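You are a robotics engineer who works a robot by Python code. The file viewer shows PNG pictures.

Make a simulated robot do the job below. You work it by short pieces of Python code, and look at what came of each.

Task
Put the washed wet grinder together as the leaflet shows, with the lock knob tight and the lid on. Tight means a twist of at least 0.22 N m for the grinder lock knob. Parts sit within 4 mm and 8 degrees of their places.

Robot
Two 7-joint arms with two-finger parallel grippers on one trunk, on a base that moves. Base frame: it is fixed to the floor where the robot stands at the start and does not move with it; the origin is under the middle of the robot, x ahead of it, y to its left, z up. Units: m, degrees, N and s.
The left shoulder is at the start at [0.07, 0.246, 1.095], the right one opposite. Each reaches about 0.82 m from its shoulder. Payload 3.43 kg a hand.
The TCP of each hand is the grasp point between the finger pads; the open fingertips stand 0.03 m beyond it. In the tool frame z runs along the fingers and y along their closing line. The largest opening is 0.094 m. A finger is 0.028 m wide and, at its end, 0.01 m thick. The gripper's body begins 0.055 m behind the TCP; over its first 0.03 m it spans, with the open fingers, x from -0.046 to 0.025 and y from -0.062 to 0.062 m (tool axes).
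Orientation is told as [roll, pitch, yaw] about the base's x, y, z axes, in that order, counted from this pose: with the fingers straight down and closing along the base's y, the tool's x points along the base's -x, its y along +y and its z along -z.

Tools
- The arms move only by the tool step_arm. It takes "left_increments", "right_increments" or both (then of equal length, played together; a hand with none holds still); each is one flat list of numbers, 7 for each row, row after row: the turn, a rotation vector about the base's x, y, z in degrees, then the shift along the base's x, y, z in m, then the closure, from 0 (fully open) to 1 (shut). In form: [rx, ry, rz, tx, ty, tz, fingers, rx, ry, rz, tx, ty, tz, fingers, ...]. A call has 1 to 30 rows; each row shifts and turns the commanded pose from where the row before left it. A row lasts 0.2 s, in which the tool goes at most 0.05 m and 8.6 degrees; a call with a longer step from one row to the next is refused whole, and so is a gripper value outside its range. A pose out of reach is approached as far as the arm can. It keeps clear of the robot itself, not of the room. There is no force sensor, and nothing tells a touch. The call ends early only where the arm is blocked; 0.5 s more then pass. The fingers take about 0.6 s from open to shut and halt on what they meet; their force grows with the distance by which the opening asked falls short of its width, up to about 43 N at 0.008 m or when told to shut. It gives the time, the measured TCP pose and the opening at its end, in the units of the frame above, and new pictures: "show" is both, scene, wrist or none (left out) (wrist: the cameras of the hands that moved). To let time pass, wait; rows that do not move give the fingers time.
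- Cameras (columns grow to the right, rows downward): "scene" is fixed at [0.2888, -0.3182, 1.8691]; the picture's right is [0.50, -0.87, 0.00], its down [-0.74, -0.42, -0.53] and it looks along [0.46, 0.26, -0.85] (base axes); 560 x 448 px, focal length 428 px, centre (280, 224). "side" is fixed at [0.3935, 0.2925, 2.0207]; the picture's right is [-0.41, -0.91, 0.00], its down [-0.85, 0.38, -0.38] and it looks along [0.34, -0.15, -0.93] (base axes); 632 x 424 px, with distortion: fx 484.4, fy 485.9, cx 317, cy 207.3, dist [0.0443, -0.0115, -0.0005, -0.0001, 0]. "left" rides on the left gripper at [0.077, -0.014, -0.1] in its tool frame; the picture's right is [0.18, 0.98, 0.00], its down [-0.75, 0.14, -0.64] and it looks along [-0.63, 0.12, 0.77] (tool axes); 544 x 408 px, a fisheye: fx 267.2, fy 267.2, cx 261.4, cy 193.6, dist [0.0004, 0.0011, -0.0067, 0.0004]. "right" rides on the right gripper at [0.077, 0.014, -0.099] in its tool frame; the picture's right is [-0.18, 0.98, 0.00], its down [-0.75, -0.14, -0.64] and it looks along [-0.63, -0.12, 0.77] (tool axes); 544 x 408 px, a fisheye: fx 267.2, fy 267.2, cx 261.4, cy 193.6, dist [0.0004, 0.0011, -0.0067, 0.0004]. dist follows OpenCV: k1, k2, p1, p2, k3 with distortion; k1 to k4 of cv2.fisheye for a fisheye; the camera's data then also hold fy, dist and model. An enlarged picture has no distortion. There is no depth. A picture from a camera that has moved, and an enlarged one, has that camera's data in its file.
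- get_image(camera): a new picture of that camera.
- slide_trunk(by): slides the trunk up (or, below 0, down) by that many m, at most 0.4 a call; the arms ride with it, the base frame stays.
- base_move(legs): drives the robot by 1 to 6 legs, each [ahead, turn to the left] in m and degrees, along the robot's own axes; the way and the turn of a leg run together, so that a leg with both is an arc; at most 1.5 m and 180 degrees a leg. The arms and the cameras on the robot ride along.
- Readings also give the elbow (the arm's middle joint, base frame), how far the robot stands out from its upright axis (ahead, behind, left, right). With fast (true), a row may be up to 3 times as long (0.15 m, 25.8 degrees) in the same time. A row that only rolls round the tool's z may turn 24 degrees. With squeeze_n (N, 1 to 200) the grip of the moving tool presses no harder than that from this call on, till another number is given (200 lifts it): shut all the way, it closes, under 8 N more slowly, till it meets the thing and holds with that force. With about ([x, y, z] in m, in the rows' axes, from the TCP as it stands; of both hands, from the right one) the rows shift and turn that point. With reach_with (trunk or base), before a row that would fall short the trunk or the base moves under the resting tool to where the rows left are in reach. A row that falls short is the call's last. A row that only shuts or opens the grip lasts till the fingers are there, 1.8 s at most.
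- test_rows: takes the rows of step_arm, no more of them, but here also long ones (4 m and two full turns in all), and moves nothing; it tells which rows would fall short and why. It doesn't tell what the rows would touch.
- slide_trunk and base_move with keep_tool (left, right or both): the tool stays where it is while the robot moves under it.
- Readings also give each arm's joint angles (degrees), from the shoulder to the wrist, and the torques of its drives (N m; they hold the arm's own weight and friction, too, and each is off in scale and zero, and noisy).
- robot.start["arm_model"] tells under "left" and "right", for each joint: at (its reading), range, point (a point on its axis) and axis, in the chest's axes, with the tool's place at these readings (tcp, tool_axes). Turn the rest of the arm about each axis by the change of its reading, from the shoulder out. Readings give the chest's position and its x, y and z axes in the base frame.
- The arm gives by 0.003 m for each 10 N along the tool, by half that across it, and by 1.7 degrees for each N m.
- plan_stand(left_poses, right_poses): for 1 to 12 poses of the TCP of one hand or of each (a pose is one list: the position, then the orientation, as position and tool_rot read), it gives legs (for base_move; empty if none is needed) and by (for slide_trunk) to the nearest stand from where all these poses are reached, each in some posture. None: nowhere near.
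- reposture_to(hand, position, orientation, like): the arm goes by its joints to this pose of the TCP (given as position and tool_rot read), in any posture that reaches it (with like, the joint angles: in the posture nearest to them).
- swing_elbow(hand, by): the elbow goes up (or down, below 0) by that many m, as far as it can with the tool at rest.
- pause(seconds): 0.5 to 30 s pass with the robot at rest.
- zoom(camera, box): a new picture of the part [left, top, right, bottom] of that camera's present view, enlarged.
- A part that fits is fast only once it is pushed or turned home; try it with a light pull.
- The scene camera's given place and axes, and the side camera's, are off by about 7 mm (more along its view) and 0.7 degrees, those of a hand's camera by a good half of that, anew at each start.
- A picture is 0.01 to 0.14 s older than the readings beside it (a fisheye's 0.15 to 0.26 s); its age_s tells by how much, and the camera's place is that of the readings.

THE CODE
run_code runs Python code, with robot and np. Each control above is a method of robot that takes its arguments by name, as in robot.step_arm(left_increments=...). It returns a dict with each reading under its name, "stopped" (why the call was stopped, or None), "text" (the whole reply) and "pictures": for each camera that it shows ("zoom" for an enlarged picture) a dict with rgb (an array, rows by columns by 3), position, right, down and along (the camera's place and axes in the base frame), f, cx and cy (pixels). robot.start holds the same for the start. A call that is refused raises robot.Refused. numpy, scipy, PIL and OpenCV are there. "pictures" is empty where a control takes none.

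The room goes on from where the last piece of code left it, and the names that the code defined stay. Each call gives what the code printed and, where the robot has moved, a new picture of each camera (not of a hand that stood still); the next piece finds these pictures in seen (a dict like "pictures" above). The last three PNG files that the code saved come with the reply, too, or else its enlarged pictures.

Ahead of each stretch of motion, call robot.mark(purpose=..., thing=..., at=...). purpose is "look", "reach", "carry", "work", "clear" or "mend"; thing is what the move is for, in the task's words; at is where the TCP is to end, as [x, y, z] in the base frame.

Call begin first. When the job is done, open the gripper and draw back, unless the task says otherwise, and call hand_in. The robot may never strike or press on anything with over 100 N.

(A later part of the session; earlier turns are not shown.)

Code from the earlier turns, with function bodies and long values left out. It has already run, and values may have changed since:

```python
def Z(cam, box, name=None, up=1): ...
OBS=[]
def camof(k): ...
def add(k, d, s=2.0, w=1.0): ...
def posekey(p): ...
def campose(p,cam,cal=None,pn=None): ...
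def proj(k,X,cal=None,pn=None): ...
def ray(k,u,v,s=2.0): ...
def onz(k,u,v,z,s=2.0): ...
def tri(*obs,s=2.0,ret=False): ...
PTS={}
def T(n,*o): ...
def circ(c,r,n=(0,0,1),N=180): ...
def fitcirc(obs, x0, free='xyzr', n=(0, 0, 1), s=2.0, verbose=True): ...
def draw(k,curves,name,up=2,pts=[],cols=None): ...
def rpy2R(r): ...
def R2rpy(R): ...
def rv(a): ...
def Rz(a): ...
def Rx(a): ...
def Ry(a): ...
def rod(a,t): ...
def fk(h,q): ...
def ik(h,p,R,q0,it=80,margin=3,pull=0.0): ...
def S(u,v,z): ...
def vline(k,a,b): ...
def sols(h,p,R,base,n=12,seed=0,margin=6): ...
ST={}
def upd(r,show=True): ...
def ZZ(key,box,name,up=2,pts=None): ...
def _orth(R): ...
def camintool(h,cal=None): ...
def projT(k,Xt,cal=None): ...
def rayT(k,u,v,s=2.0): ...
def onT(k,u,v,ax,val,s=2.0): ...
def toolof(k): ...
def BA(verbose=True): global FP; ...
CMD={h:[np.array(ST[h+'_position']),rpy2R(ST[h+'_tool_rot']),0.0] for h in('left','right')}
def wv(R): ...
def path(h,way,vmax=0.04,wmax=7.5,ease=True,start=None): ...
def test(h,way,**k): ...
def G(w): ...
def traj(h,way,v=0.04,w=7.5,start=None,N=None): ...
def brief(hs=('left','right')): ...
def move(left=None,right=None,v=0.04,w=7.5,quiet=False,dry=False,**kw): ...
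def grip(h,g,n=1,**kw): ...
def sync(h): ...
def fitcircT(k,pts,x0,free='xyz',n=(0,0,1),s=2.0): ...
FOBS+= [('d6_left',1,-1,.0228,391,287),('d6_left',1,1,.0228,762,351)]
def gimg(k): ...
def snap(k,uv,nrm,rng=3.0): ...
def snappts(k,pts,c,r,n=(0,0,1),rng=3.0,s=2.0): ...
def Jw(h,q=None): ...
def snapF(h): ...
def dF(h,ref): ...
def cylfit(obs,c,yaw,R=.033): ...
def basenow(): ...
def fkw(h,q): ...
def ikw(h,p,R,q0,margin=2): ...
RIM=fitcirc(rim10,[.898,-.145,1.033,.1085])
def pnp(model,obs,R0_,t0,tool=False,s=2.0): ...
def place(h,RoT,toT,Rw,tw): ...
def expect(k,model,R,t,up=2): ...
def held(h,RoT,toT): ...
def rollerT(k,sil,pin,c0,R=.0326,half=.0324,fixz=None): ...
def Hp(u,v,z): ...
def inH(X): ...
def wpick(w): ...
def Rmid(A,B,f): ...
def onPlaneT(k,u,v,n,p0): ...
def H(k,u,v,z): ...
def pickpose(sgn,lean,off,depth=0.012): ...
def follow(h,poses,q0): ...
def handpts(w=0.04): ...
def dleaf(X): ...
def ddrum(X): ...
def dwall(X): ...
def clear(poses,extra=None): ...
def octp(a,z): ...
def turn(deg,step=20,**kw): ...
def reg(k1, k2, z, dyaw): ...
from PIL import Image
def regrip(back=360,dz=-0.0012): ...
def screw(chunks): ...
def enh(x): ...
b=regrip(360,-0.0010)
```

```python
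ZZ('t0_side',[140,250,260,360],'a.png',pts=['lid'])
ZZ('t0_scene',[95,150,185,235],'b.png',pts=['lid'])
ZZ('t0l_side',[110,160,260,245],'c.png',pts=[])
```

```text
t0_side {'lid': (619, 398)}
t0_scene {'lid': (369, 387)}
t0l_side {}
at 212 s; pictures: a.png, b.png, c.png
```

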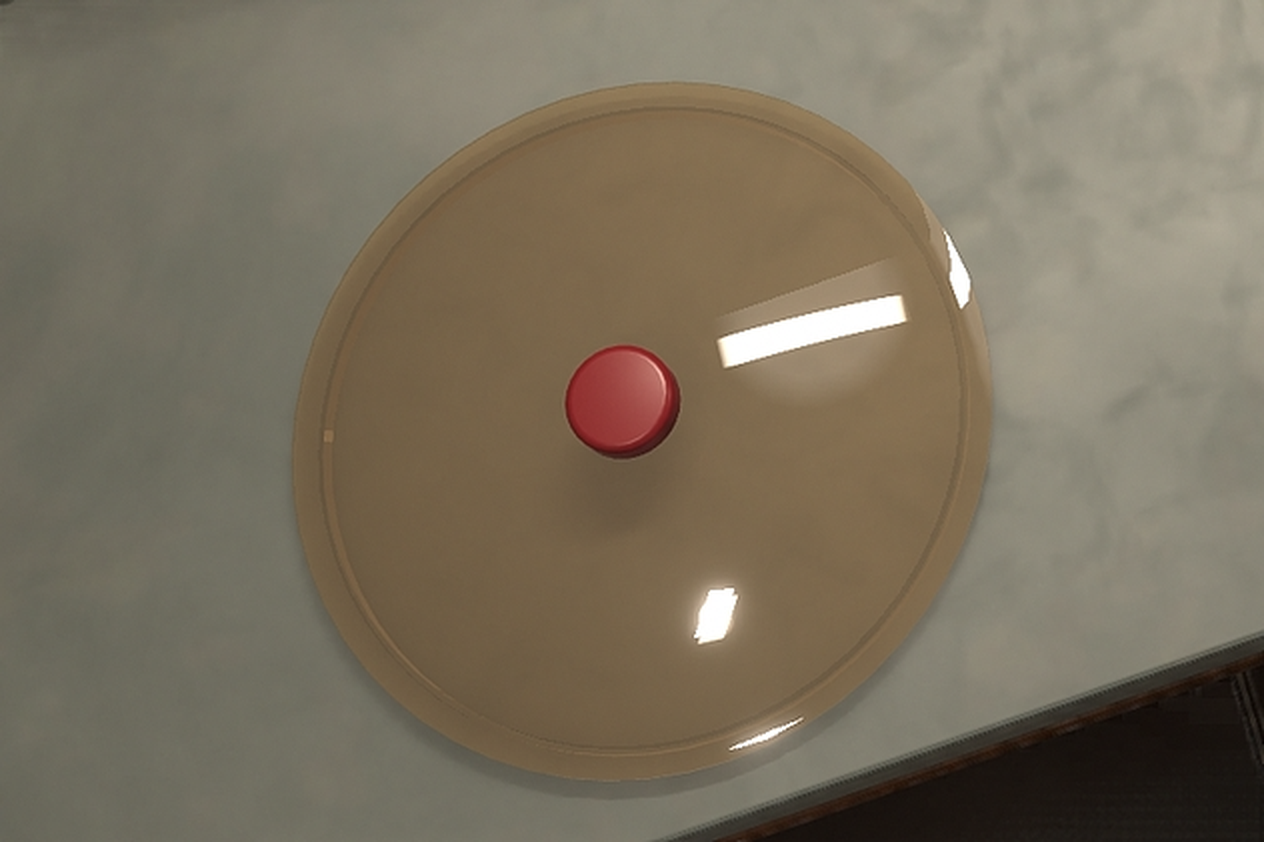

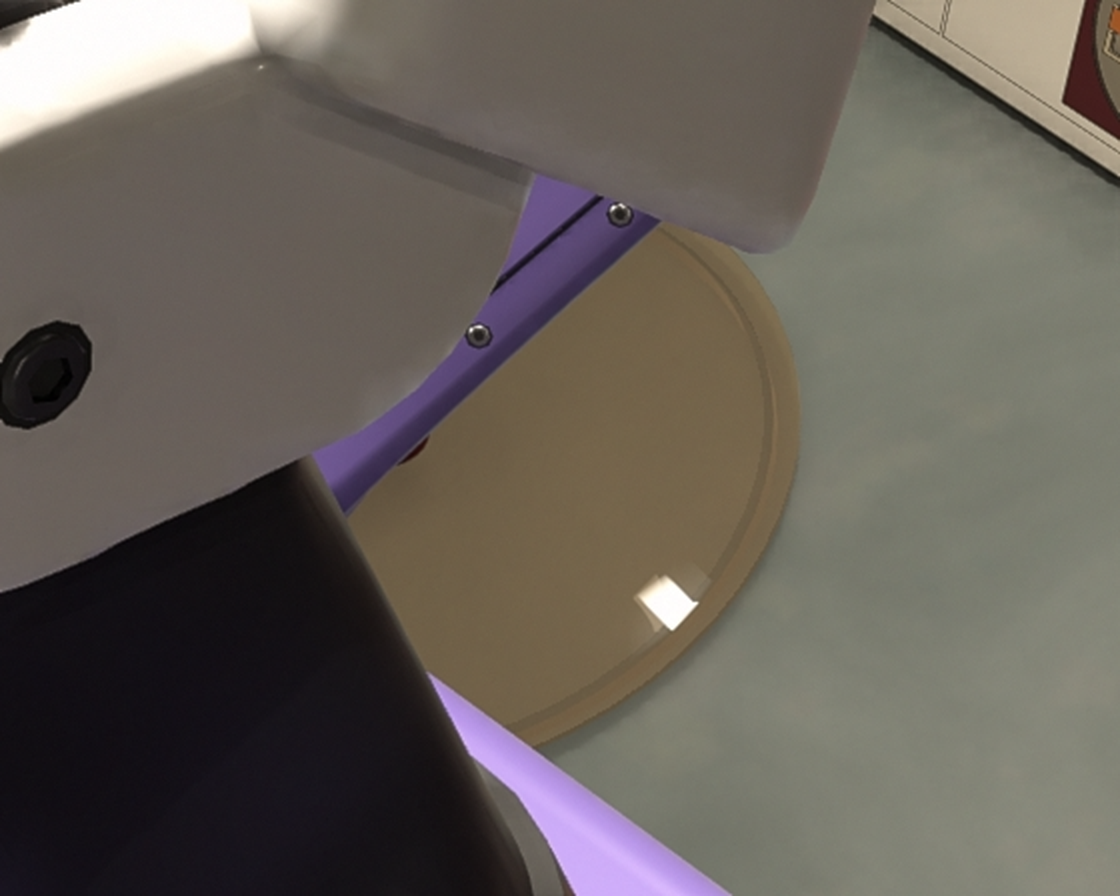

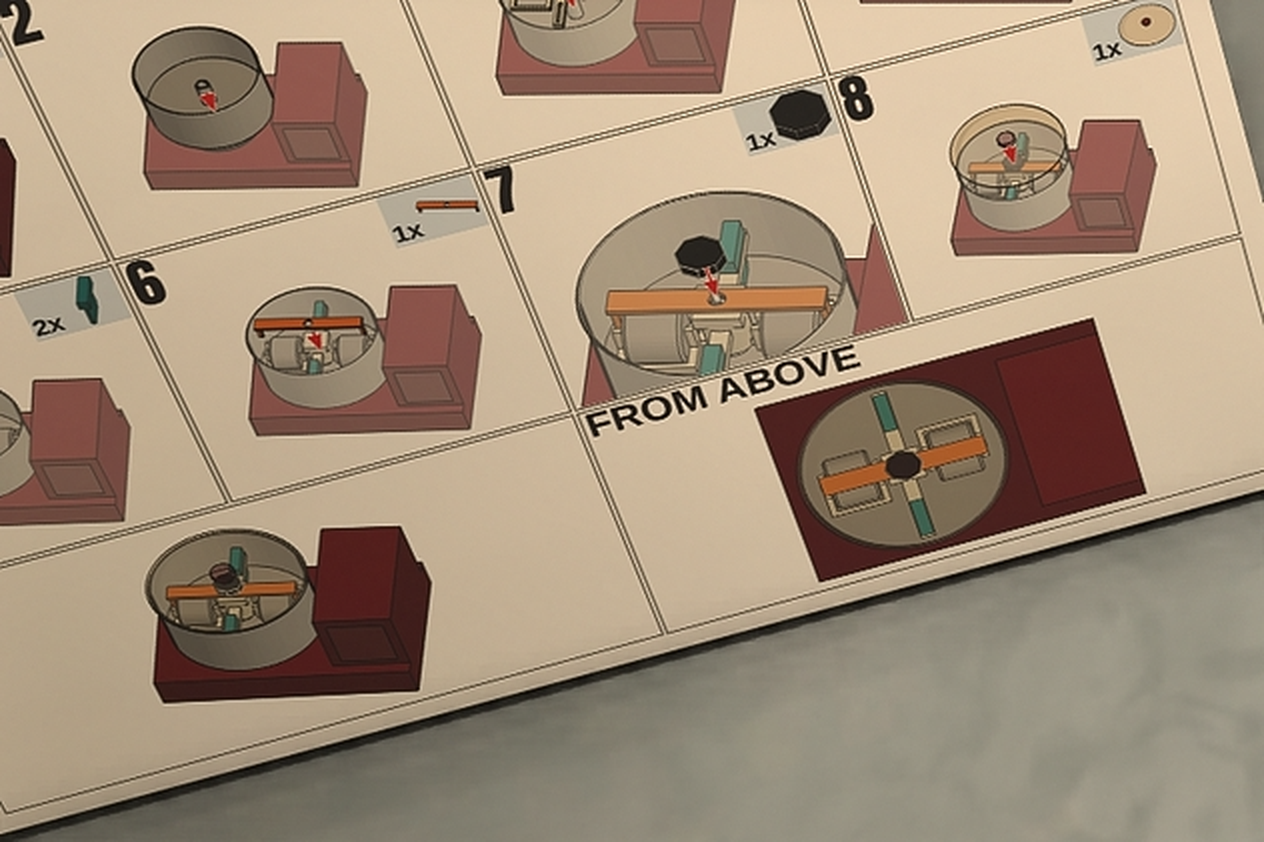

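```python
LK=PTS['lid'].copy(); RL=rpy2R([0,0,8]); 
pL=LK+[0,0,0.018]; pL0=pL+[0,0,0.055]
p=CMD['left'][0].copy()
w6=[dict(p=p+[-0.01,0.01,0.065],b=.02,v=.03),dict(p=[0.84,0.06,1.10],b=.08,v=.047),dict(p=[0.725,0.43,0.98],R=RL,g=G(.062),b=.04,v=.047),dict(p=pL0)]
t=traj('left',w6)[1]; o=follow('left',t,ST['left_joint angles']); print(np.round(o[-1][0]),max(e for q,e in o),[np.round(fkw('left',q)[2][3],2).tolist() for q,e in o[::3]],clear(t[4:]))
q,e=ikw('left',pL,RL,o[-1][0]); print(np.round(q),fkw('left',q)[2][3])
if move(left=w6,dry=True):
    robot.mark(purpose='clear',thing='lock knob',at=np.round(p+[0,0,.02],3).tolist())
    r=move(left=[dict(g=G(.055),n=2)],squeeze_n=200); 
    robot.mark(purpose='reach',thing='lid',at=np.round(pL,3).tolist())
    r=move(left=w6)
    ZZ('t1_left',[190,40,350,200],'a.png',pts=['lid'])
    ZZ('t1_side',[350,70,450,180],'b.png',pts=['tip'])
    ZZ('t1_scene',[290,150,400,260],'c.png',pts=['tip'])
```

```text
[ 156.  144.   42.  119.  -70. -150.   65.] 9.009737613998468e-05 [[0.7, 0.11, 1.33], [0.69, 0.14, 1.37], [0.67, 0.26, 1.41], [0.62, 0.37, 1.4], [0.54, 0.47, 1.33], [0.43, 0.47, 1.08], [0.4, 0.41, 1.01]] {'leaflet': np.float64(161.0), 'drum': np.float64(45.0), 'wall': np.float64(161.0), 'table': np.float64(83.0)}
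[ 151.  144.   37.  115.  -87. -129.   50.] [0.3861 0.4091 1.0113]
18 rows: every row is in reach
>> ["left joints allow a turn about the tool's z of: [290.0, -90.0]"]
left pos [0.8948, -0.1447, 1.051] rot [-0.3, -0.2, 8.0] w 0.0553 | meas-cmd mm [-1.3  0.2  0.6] deg [-0.3 -0.2 -0. ]
   q [117.0, -9.5, 48.9, 59.3, -16.9, -84.1, 88.8] tau [23.79, 6.31, 5.02, -7.33, 0.06, -0.14, -0.22] elbow [0.7006, 0.1143, 1.3257]
clock 213.4 chest [0.3503, -0.0219, 1.2161] stopped None
>> ["left joints allow a turn about the tool's z of: [230.0, -120.0]"]
left pos [0.714, 0.4589, 0.9332] rot [-0.1, 0.2, 7.9] w 0.0623 | meas-cmd mm [0.4 0.8 1.3] deg [-0.1  0.2 -0.1]
   q [142.5, 133.3, 43.2, 118.2, -74.7, -128.4, 56.7] tau [2.75, -13.09, 7.39, 4.89, 0.02, -0.13, -0.13] elbow [0.3835, 0.4492, 1.0672]
clock 218.0 chest [0.3507, -0.0213, 1.2259] stopped None
t1_left {'lid': (479, 685)}
t1_side {'tip': (607, 331)}
t1_scene {'tip': (553, 349)}
at 218 s; pictures: scene, left, side, a.png, b.png, c.png
```

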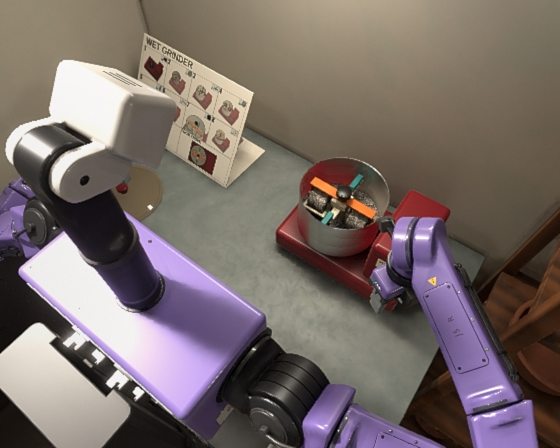

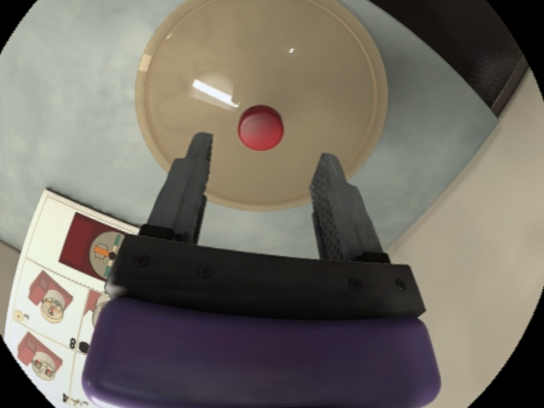

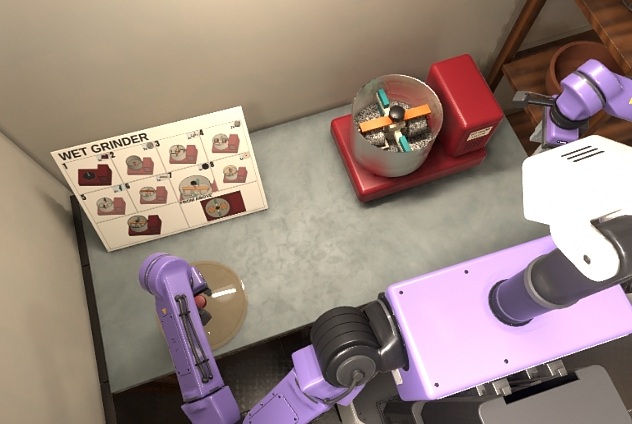

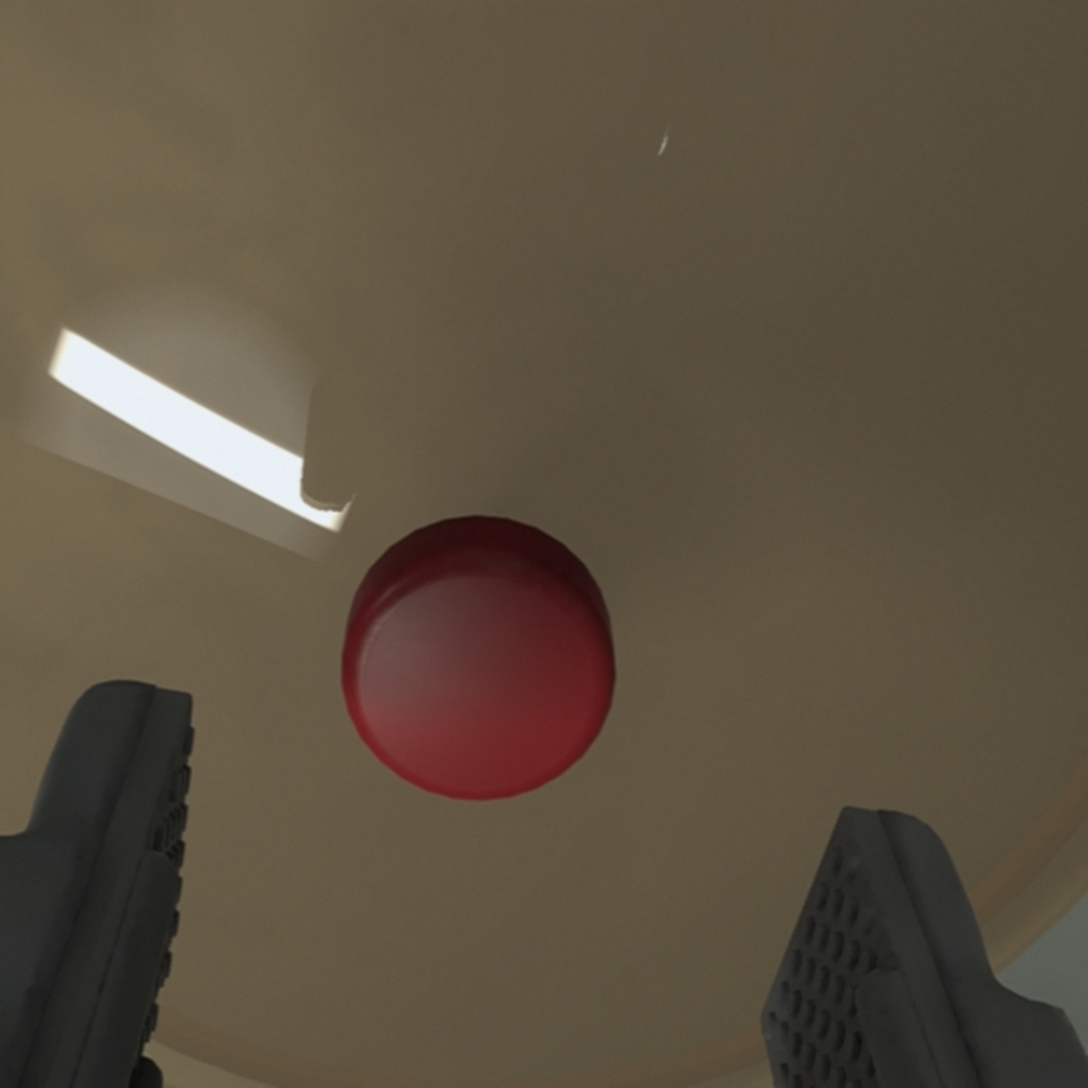

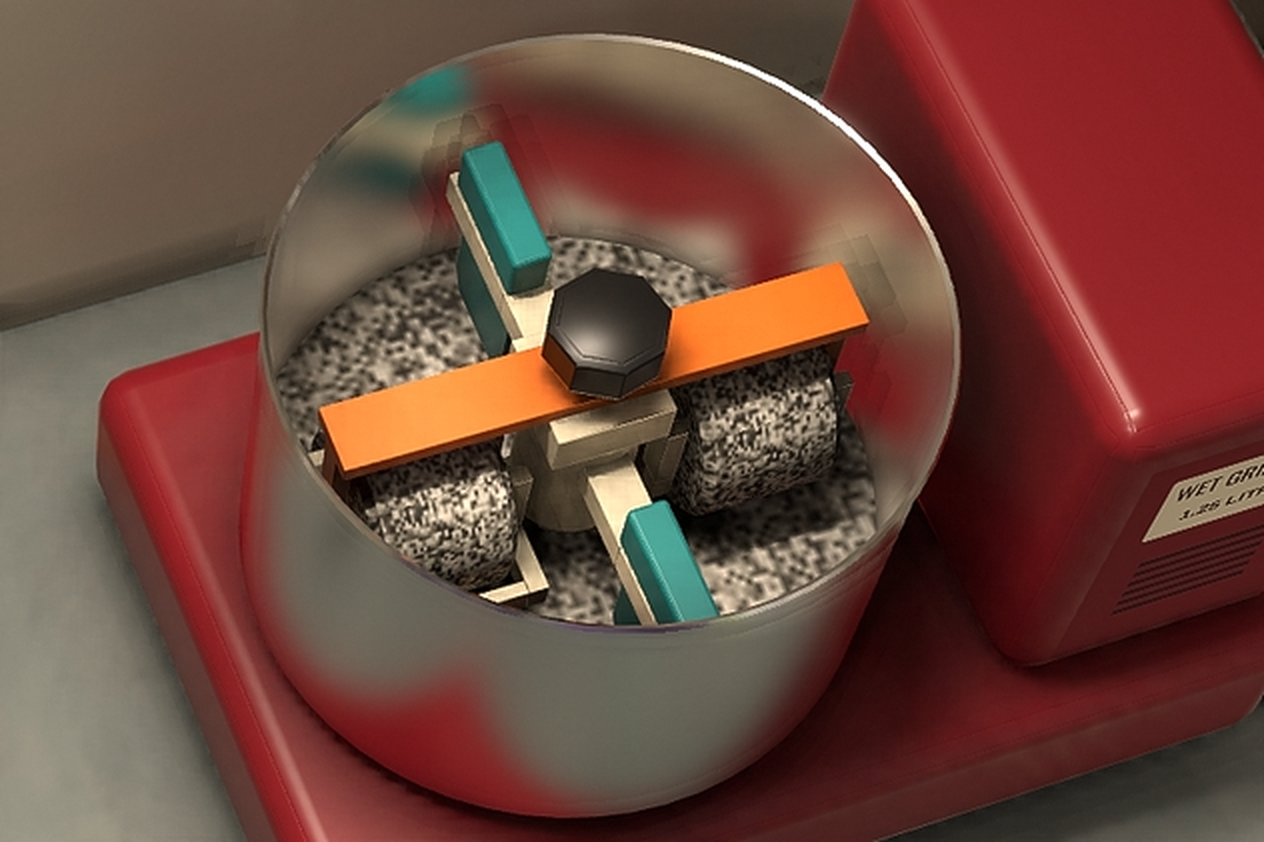

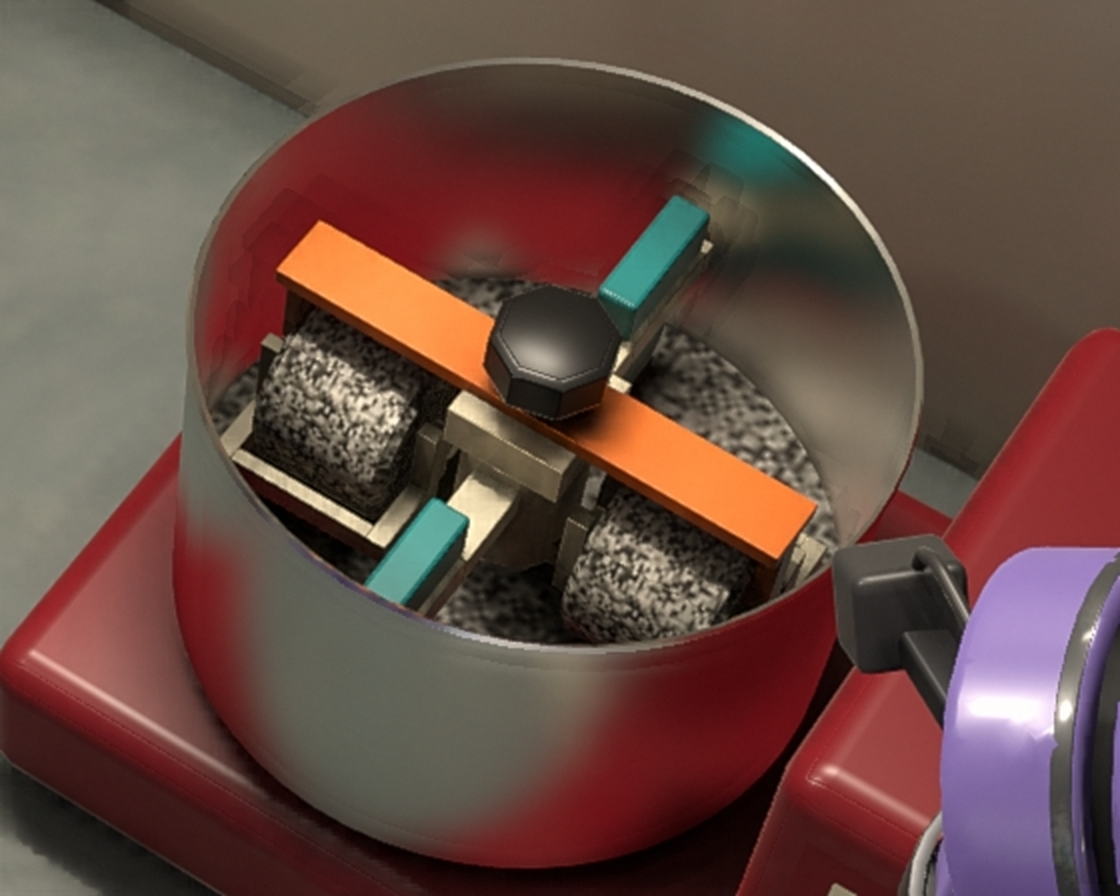

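```python
ZZ('t2_left',[115,0,405,230],'a.png',pts=['lid'])
print(RIM)
R_,p_=toolof('t1_left')
add('t1_left',{'lid':(478,686)}); add('t0_side',{'lid':(619,398)}); BA(verbose=['lid'])
R_,p_=toolof('t1_left'); print(np.round(1000*R_.T@(PTS['lid']-p_),1))
for z in(.075,.077,.079): print(z,[np.round(1000*onT('t1_left',*uv,2,z),1).tolist() for uv in[(341,675),(616,680),(478,800)]])
for z in(.083,.086,.089): print(z,np.round(1000*onT('t1_left',478,516,2,z),1))
```

```text
t2_left {'lid': (549, 687)}
[ 0.8986 -0.145   1.0329  0.1076]
scene [-4.6  1.   6.7] [ 0.27  0.18 -0.59]  sd [1.3 1.3 0.9] [0.07 0.07 0.05]
side [-1.8  1.5 -1. ] [-0.21  0.17  0.09]  sd [1.8 1.7 1. ] [0.08 0.08 0.05]
left [-2.5 -3.9 -7.5] [ 0.27  0.18 -0.22]  sd [0.2 0.4 0.6] [0.1  0.08 0.06]
right [ 3.2 -4.1  1.7] [-0.08  0.21 -0.12]  sd [0.2 0.3 0.5] [0.07 0.06 0.05]
finger [0.0008 0.0137 0.0299] res 1.8
aNL [ 0.5381 -0.2591  0.8604] [0.4 0.4 0.8] max err 2.6 [('h_side', [0.6, 2.6])]
flSFL [ 0.902  -0.1378  1.0034] [0.4 0.4 0.7] max err 34.3 [('s2_left', [-34.3, -11.3])]
flSNL [ 0.8969 -0.138   1.0032] [0.4 0.3 0.7] max err 8.7 [('s2_left', [-3.2, 8.7])]
flTFL [ 0.9018 -0.1406  1.0089] [0.4 0.4 0.7] max err 13.5 [('s2_left', [-7.0, -13.5]), ('h14_right', [-7.7, 1.1])]
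flTNL [ 0.897  -0.1409  1.0078] [0.4 0.3 0.7] max err 24.5 [('s2_left', [24.5, 3.8])]
flTNR [ 0.8962 -0.1468  1.0082] [0.4 0.3 0.7] max err 51.1 [('s2_left', [51.1, -10.1])]
lid [0.7133 0.4581 0.8592] [0.6 0.6 1.1] max err 0.5 []
tip [ 0.8996 -0.1441  1.0276] [0.4 0.3 0.7] max err 93.9 [('s2_left', [93.9, 3.2]), ('h14_right', [2.9, -1.2])]
[-2.1 -1.8 74. ]
0.075 [[-4.4, -18.7, 75.0], [1.4, 15.0, 75.0], [-18.7, 1.3, 75.0]]
0.077 [[-5.4, -18.7, 77.0], [0.5, 15.4, 77.0], [-19.8, 1.6, 77.0]]
0.079 [[-6.4, -18.7, 79.0], [-0.5, 15.7, 79.0], [-21.0, 1.8, 79.0]]
0.083 [15.4 -5.2 83. ]
0.086 [14.3 -5.  86. ]
0.089 [13.2 -4.8 89. ]
at 218 s; pictures: a.png
```

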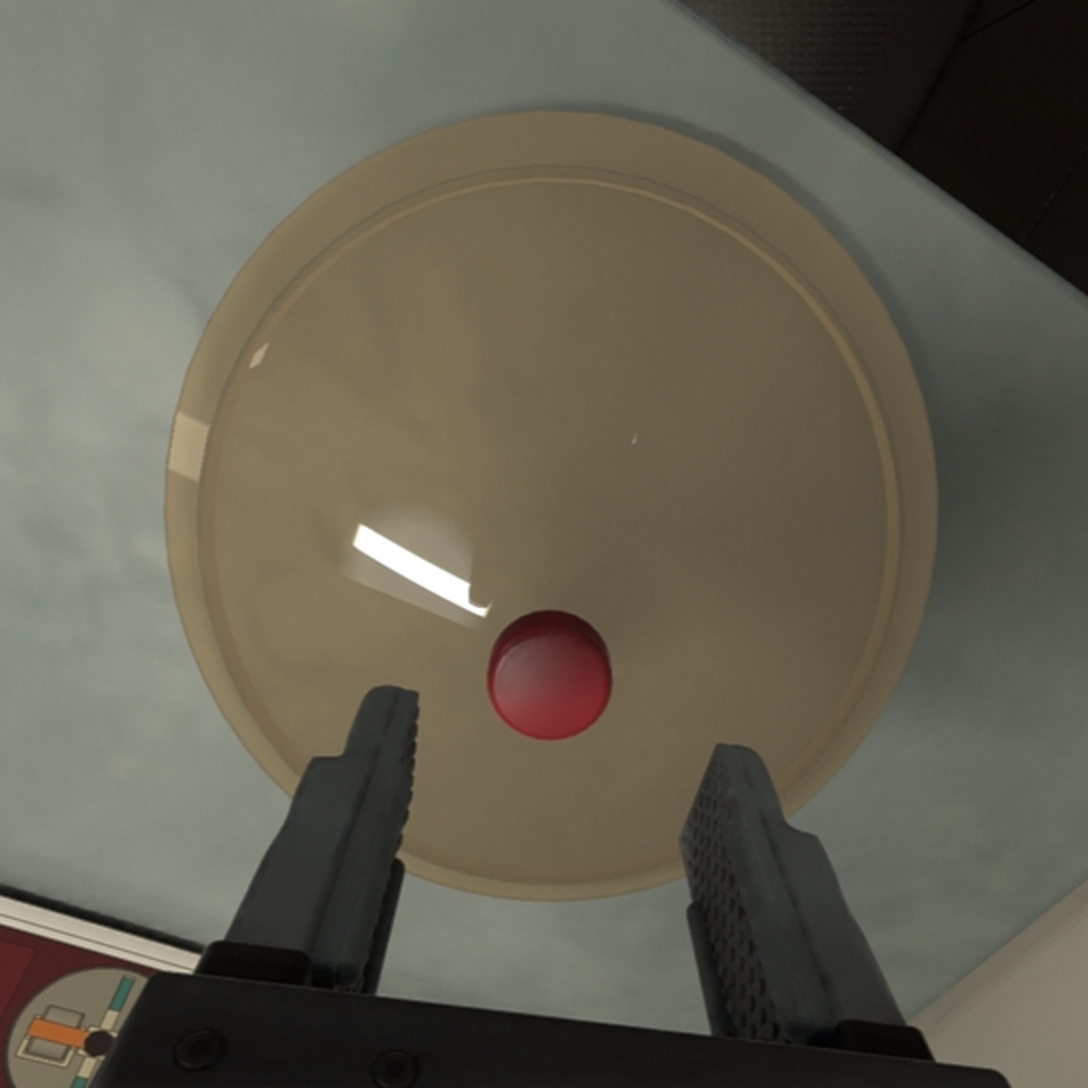

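```python
OBS[:]=[o for o in OBS if o[0]!='s2_left']
print([f[0] for f in FOBS])
BA(verbose=['lid','tip'])
R_,p_=toolof('t1_left'); print('lid knob in tool',np.round(1000*R_.T@(PTS['lid']-p_),1))
L=PTS['lid']
outl=[(555,110),(420,135),(290,214),(200,342),(165,500),(185,635),(250,757),(470,893),(560,901),(650,890),(830,775),(910,650),(938,500),(905,350),(815,215),(690,135)]
outs=[(670,82),(500,128),(370,228),(300,385),(295,500),(340,635),(450,737),(610,780),(770,740),(900,640),(975,500),(990,390),(955,250),(850,135)]
o1=snappts('t2_left',outl,[L[0],L[1],0.828],0.111); o2=snappts('t0_side',outs,[L[0],L[1],0.828],0.111)
c1=fitcirc({'t2_left':o1,'t0_side':o2},[L[0],L[1],0.828,0.111])
inl=[(555,166),(400,198),(280,292),(212,420),(198,520),(215,640),(740,224),(850,340),(903,500),(885,640)]
ins=[(660,108),(500,155),(380,255),(320,420),(340,590),(440,708),(610,755),(760,715),(890,605),(968,430),(940,270)]
c2=fitcirc({'t2_left':inl,'t0_side':ins},[L[0],L[1],0.82,0.103])
rs=[(590,34),(420,80),(300,180),(260,340),(310,480),(450,594),(640,632),(820,590),(930,460),(960,340),(910,185),(770,75)]
rc=[(540,58),(370,95),(240,180),(186,330),(235,495),(380,610),(560,655),(740,625),(890,500),(923,380),(865,200),(720,100)]
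c3=fitcirc({'t1_side':snappts('t1_side',rs,RIM[:3],RIM[3]),'t1_scene':snappts('t1_scene',rc,RIM[:3],RIM[3])},RIM)
```

```text
['fa_left', 'fa_left', 'fb_left', 'fb_left', 'fa_right', 'fa_right', 'fb_right', 'fb_right', 'd5_left', 'd5_left', 'd5_left', 'd6_left', 'd6_left']
scene [-5.   2.2  6.9] [ 0.32  0.21 -0.56]  sd [1.3 1.3 0.9] [0.07 0.07 0.05]
side [-0.9  2.1 -1.1] [-0.18  0.14  0.14]  sd [1.7 1.7 1. ] [0.08 0.08 0.05]
left [-2.5 -4.1 -7.2] [ 0.23  0.17 -0.2 ]  sd [0.2 0.4 0.6] [0.1  0.08 0.06]
right [ 3.3 -4.   1.9] [-0.05  0.19 -0.09]  sd [0.2 0.3 0.6] [0.07 0.06 0.05]
finger [0.0007 0.0137 0.0299] res 1.7
aNL [ 0.5378 -0.2591  0.86  ] [0.4 0.4 0.8] max err 2.6 [('h_side', [0.6, 2.6])]
lid [0.7136 0.4581 0.8588] [0.6 0.6 1.1] max err 0.4 []
tip [ 0.8991 -0.1445  1.0276] [0.4 0.3 0.6] max err 0.4 []
lid knob in tool [-2.4 -1.8 74.4]
circle [0.7124 0.4578 0.8276 0.111 ] rms mm 0.46
circle [0.7127 0.4582 0.8269 0.1031] rms mm 0.97
circle [ 0.8983 -0.1442  1.0333  0.1079] rms mm 0.83
at 218 s; pictures: none, as the robot has not moved
```

```python
pL=CMD['left'][0]+RL@[-0.0020,-0.0018,0.0565]
ref=snapF('left')
r=move(left=[dict(p=pL+[0,0,0.014],v=0.03,g=G(.052),b=.006),dict(p=pL,v=0.012),dict(g=G(.038),n=1),dict(g=1.0,n=2)]); dF('left',ref)
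ZZ('t3_left',[190,60,350,220],'a.png',pts=['lid'])
ZZ('t4_left',[60,0,470,270],'b.png',pts=['lid'])
```

```text
>> ["left joints allow a turn about the tool's z of: [220.0, -120.0]"]
left pos [0.7157, 0.4569, 0.8751] rot [0.1, 0.1, 8.0] w 0.0324 | meas-cmd mm [-0.2  0.3 -0.3] deg [ 0.1  0.1 -0. ]
   q [141.1, 133.1, 34.5, 113.0, -88.1, -111.7, 47.1] tau [3.01, -12.57, 7.74, 5.0, 0.12, -0.18, -0.25] elbow [0.3803, 0.4511, 1.0729]
clock 220.3 chest [0.3514, -0.0206, 1.2329] stopped None
   dtau [ 0.26  0.52  0.35  0.11  0.1  -0.05 -0.12] ext force change [ 0.7  0.3 -1.3]
t3_left {'lid': (510, 814)}
t4_left {'lid': (533, 698)}
at 220 s; pictures: scene, left, side, a.png, b.png
```

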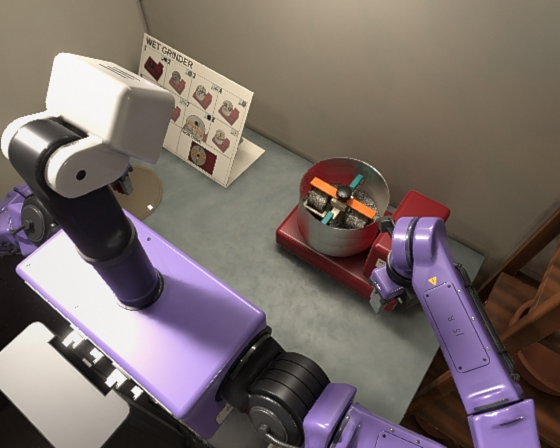

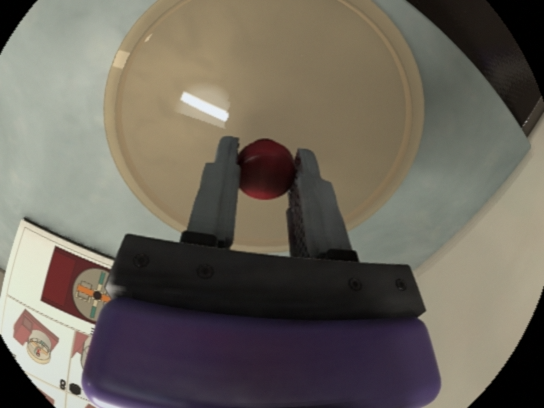

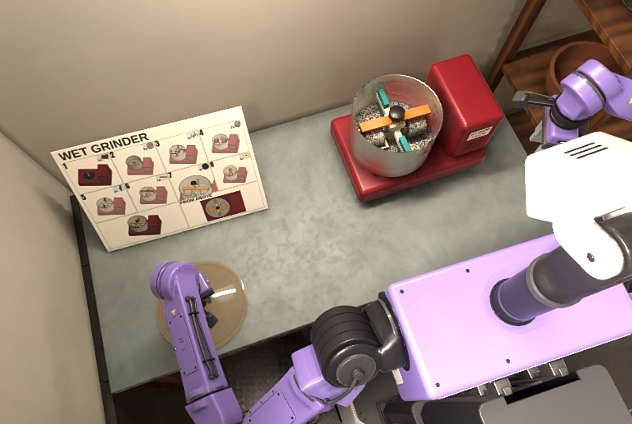

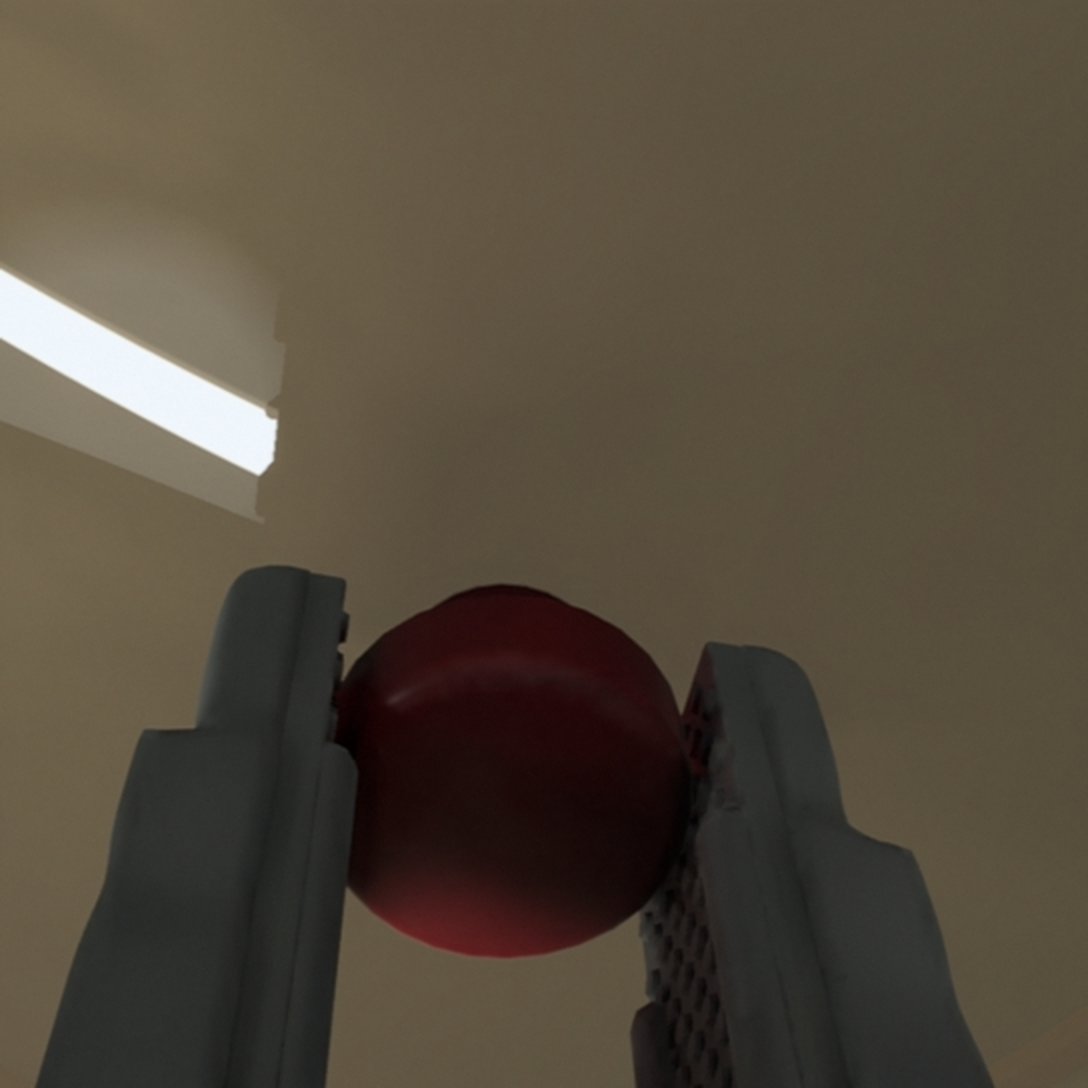

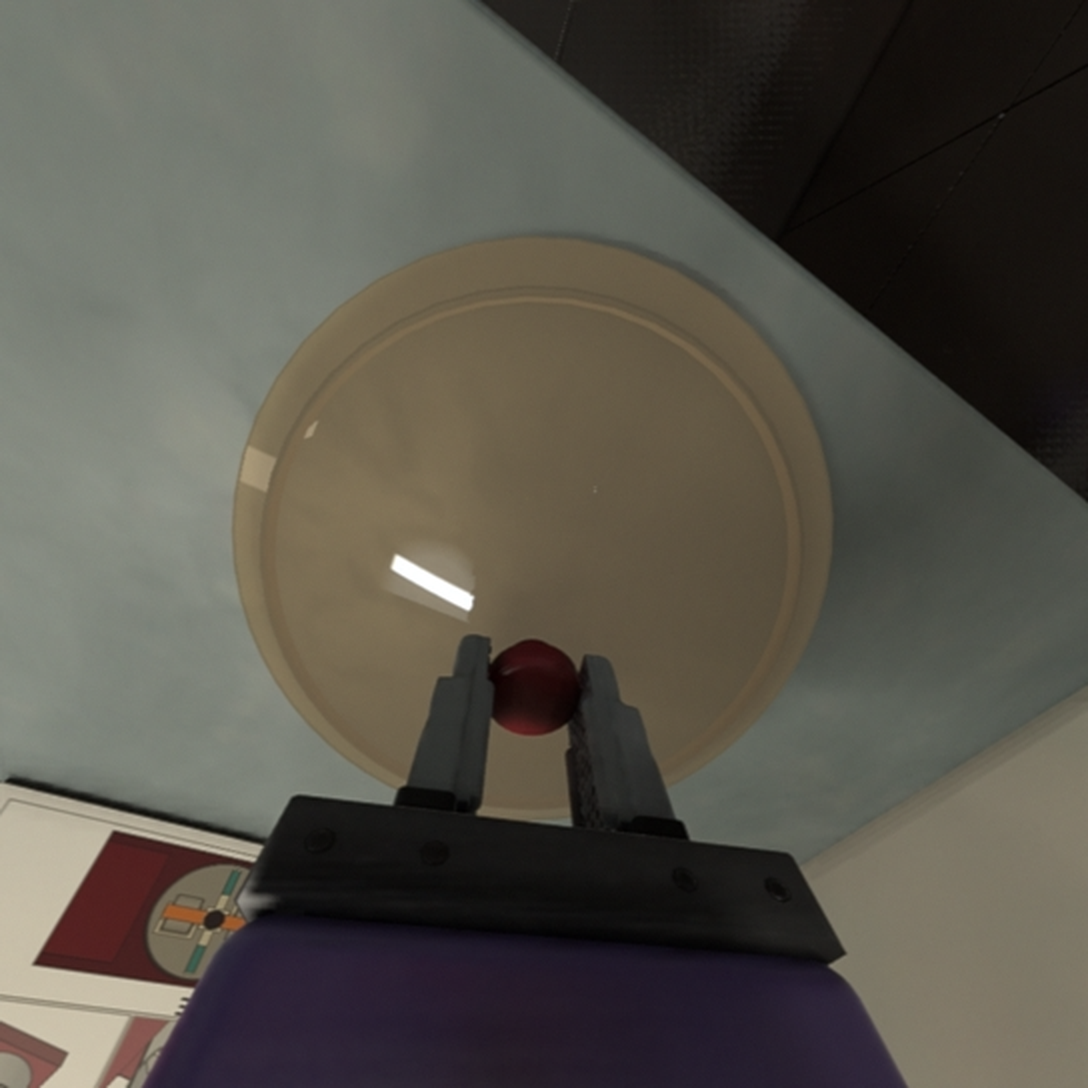

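```python
ol=[(540,236),(430,256),(330,315),(260,410),(232,520),(245,620),(300,715),(380,780),(690,775),(770,705),(820,610),(833,520),(812,420),(750,325),(650,258)]
o1=snappts('t4_left',ol,[0.7124,0.4578,0.8276],0.111)
cT=fitcircT('t4_left',o1,[0,0,0.048,0.111])
LT=np.r_[cT[:2],0]
pD=np.r_[0.8987,-0.1444,1.101]-RL@LT
lidpts=np.array([[.111*np.cos(a),.111*np.sin(a),.057] for a in np.linspace(0,6.28,24)])
w7=[dict(dp=[0,0,.04],b=.02,v=.025),dict(p=[0.745,0.33,1.06],b=.06),dict(p=[0.82,0.08,1.13],b=.06),dict(p=pD+[-.005,.02,.024],b=.02),dict(p=pD,v=.015)]
print(clear(traj('left',w7)[1][3:-3],lidpts))
robot.mark(purpose='carry',thing='lid',at=np.round(pD-[0,0,.018],3).tolist())
if move(left=w7,dry=True):
    r=move(left=w7)
    ZZ('t5_left',[60,0,470,270],'a.png',pts=['tip'])
    ZZ('t5_scene',[290,140,400,250],'b.png',pts=['tip'])
    ZZ('t5_side',[345,60,455,180],'c.png',pts=['tip'])
```

```text
circT [ 0.0013 -0.      0.0474  0.111 ] rms 0.08
{'leaflet': np.float64(95.0), 'drum': np.float64(35.0), 'wall': np.float64(90.0), 'table': np.float64(66.0)}
22 rows: every row is in reach
>> ["left joints allow a turn about the tool's z of: [300.0, -90.0]"]
left pos [0.8987, -0.143, 1.1] rot [0.2, 0.1, 8.0] w 0.0324 | meas-cmd mm [-1.3  1.2 -1. ] deg [ 0.2  0.1 -0. ]
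   q [111.8, -4.4, 64.5, 57.3, -27.3, -97.1, 98.2] tau [25.3, 4.91, 7.05, -5.96, 0.1, -0.06, -0.21] elbow [0.7152, 0.1382, 1.3276]
clock 225.2 chest [0.3518, -0.0211, 1.2326] stopped None
t5_left {'tip': (526, 629)}
t5_scene {'tip': (553, 431)}
t5_side {'tip': (609, 373)}
at 225 s; pictures: scene, left, side, a.png, b.png, c.png
```

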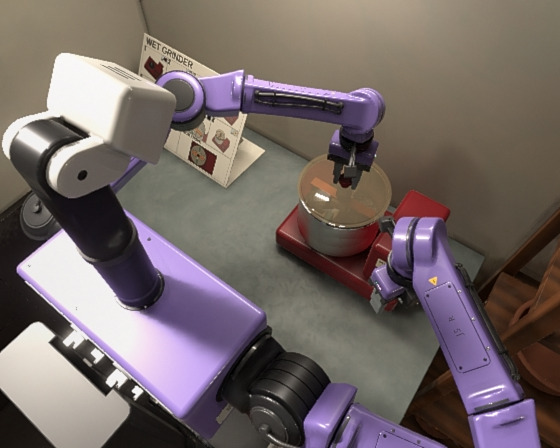

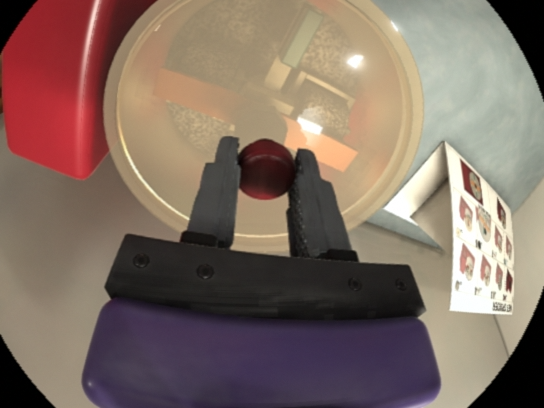

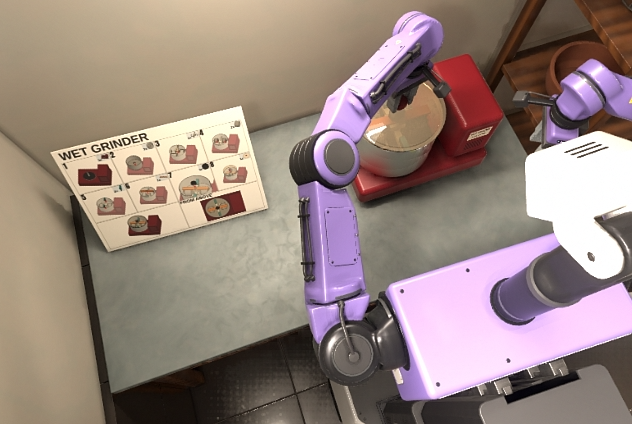

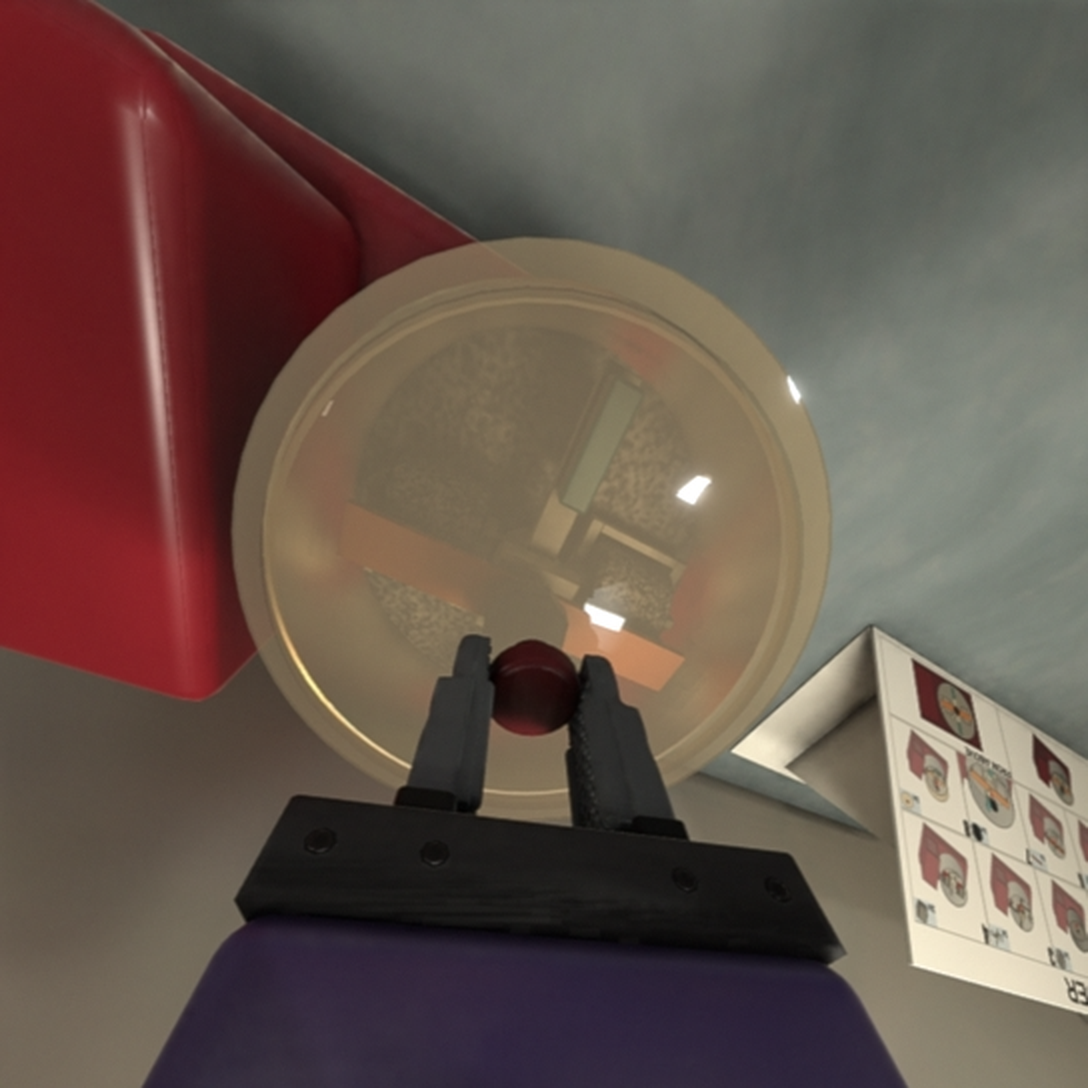

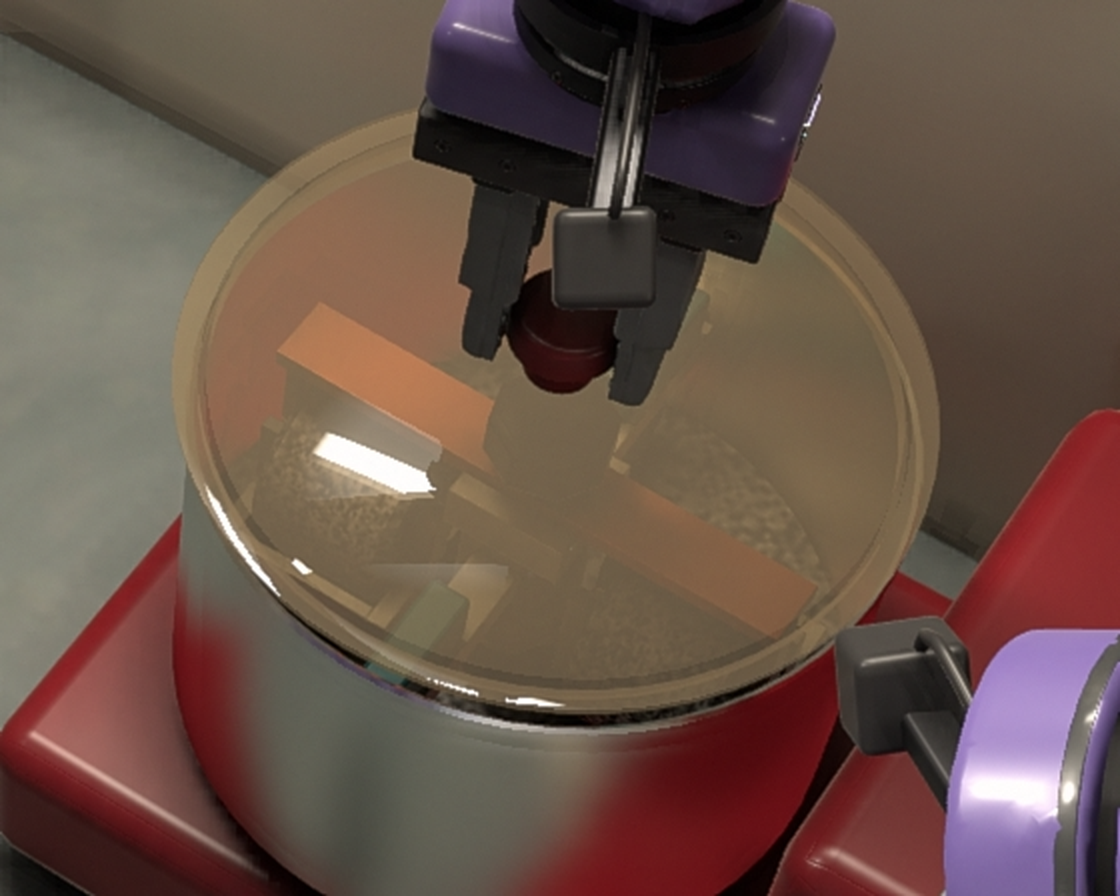

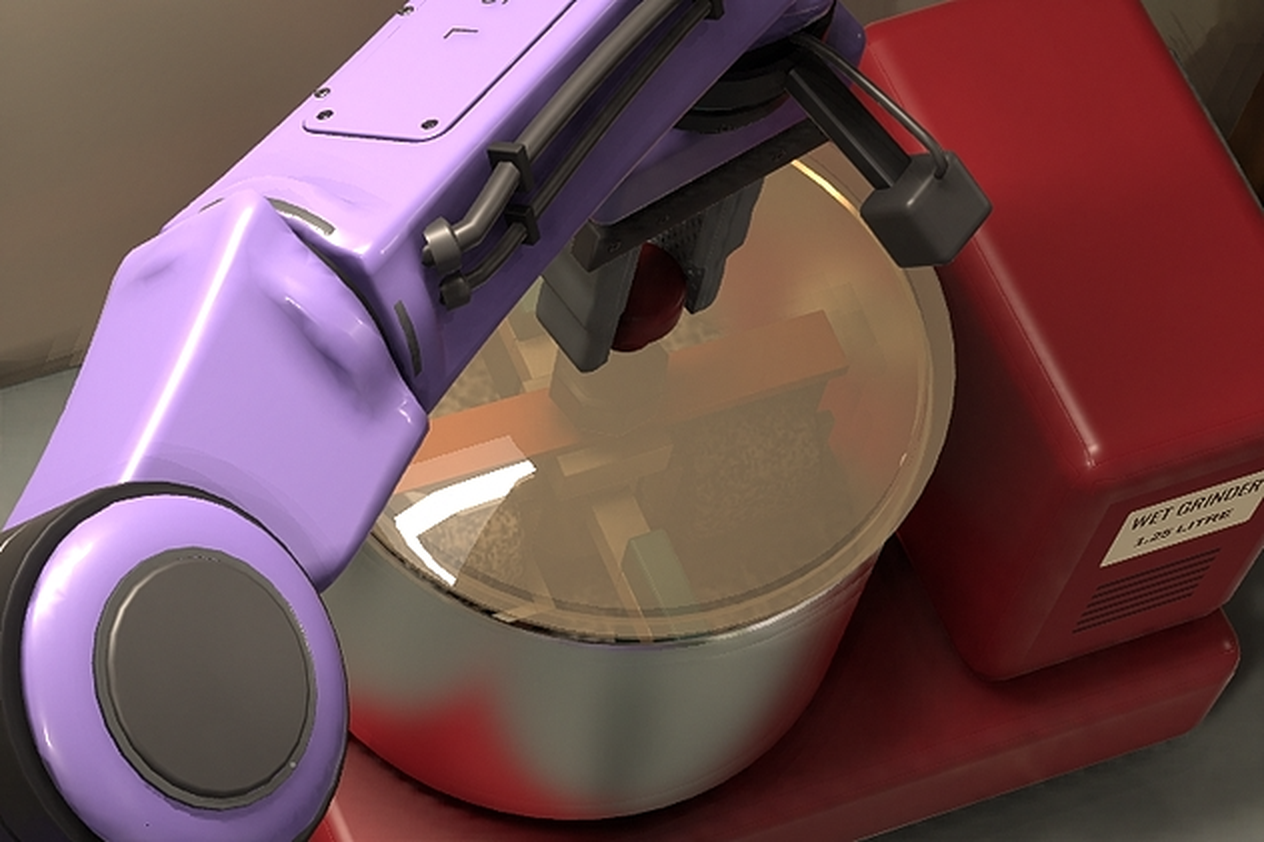

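```python
g=[0.8987,-0.1444,1.053]
sc=[(400,113),(300,160),(215,240),(172,370),(190,470),(250,572),(350,655),(480,704),(600,712),(720,692),(820,645),(900,560),(938,430),(925,340),(870,240),(810,185)]
sd=[(945,300),(955,380),(935,470),(880,548),(790,607),(690,635),(600,635),(500,612),(420,563)]
cl=fitcirc({'t5_scene':snappts('t5_scene',sc,g,0.111),'t5_side':snappts('t5_side',sd,g,0.111)},g+[0.111],free='xyz')
cl=fitcirc({'t5_scene':snappts('t5_scene',sc,g,0.111)},g+[0.111],free='xyz')
R_,p_=toolof('t5_left'); print('lid from hand',p_+R_@cT[:3], CMD['left'][0]+RL@cT[:3])
o1=snappts('t5_left',ol,p_+R_@cT[:3],0.111); fitcircT('t5_left',o1,[0,0,0.048,0.111])
# rim from the earlier clear pictures, as a check
for k,l in(('t1_side',rs),('t1_scene',rc)):
    s_=snappts(k,l,RIM[:3],RIM[3],rng=2); fitcirc({k:s_},RIM,free='xyr')
# the bar seen through the lid, in the hand's frame
zb=p_[2]-1.009
B=np.array([onT('t5_left',*uv,2,zb) for uv in[(349,505),(337,557),(684,659),(655,690)]]); print(np.round(1000*B,1),np.round(1000*B.mean(0),1))
ZZ('t6_left',[90,0,440,260],'a.png',up=2,pts=[])
im=Image.open('a.png'); a=np.asarray(im).astype(float); a=np.clip((a-70)*2.2,0,255).astype(np.uint8); Image.fromarray(a).save('a.png')
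```

```text
circle [ 0.8955 -0.1433  1.0519  0.111 ] rms mm 1.01
circle [ 0.8942 -0.1436  1.0535  0.111 ] rms mm 0.75
lid from hand [ 0.896  -0.1433  1.0521] [ 0.8987 -0.1444  1.0536]
circT [ 0.0013 -0.0002  0.0478  0.111 ] rms 0.38
circle [ 0.8979 -0.1443  1.0329  0.1083] rms mm 0.74
circle [ 0.8981 -0.1441  1.0329  0.1084] rms mm 1.01
[[ 30.8 -83.1  90.5]
 [  7.9 -90.1  90.5]
 [-12.   86.1  90.5]
 [-33.8  78.6  90.5]] [-1.8 -2.1 90.5]
t6_left {}
at 225 s; pictures: a.png
```

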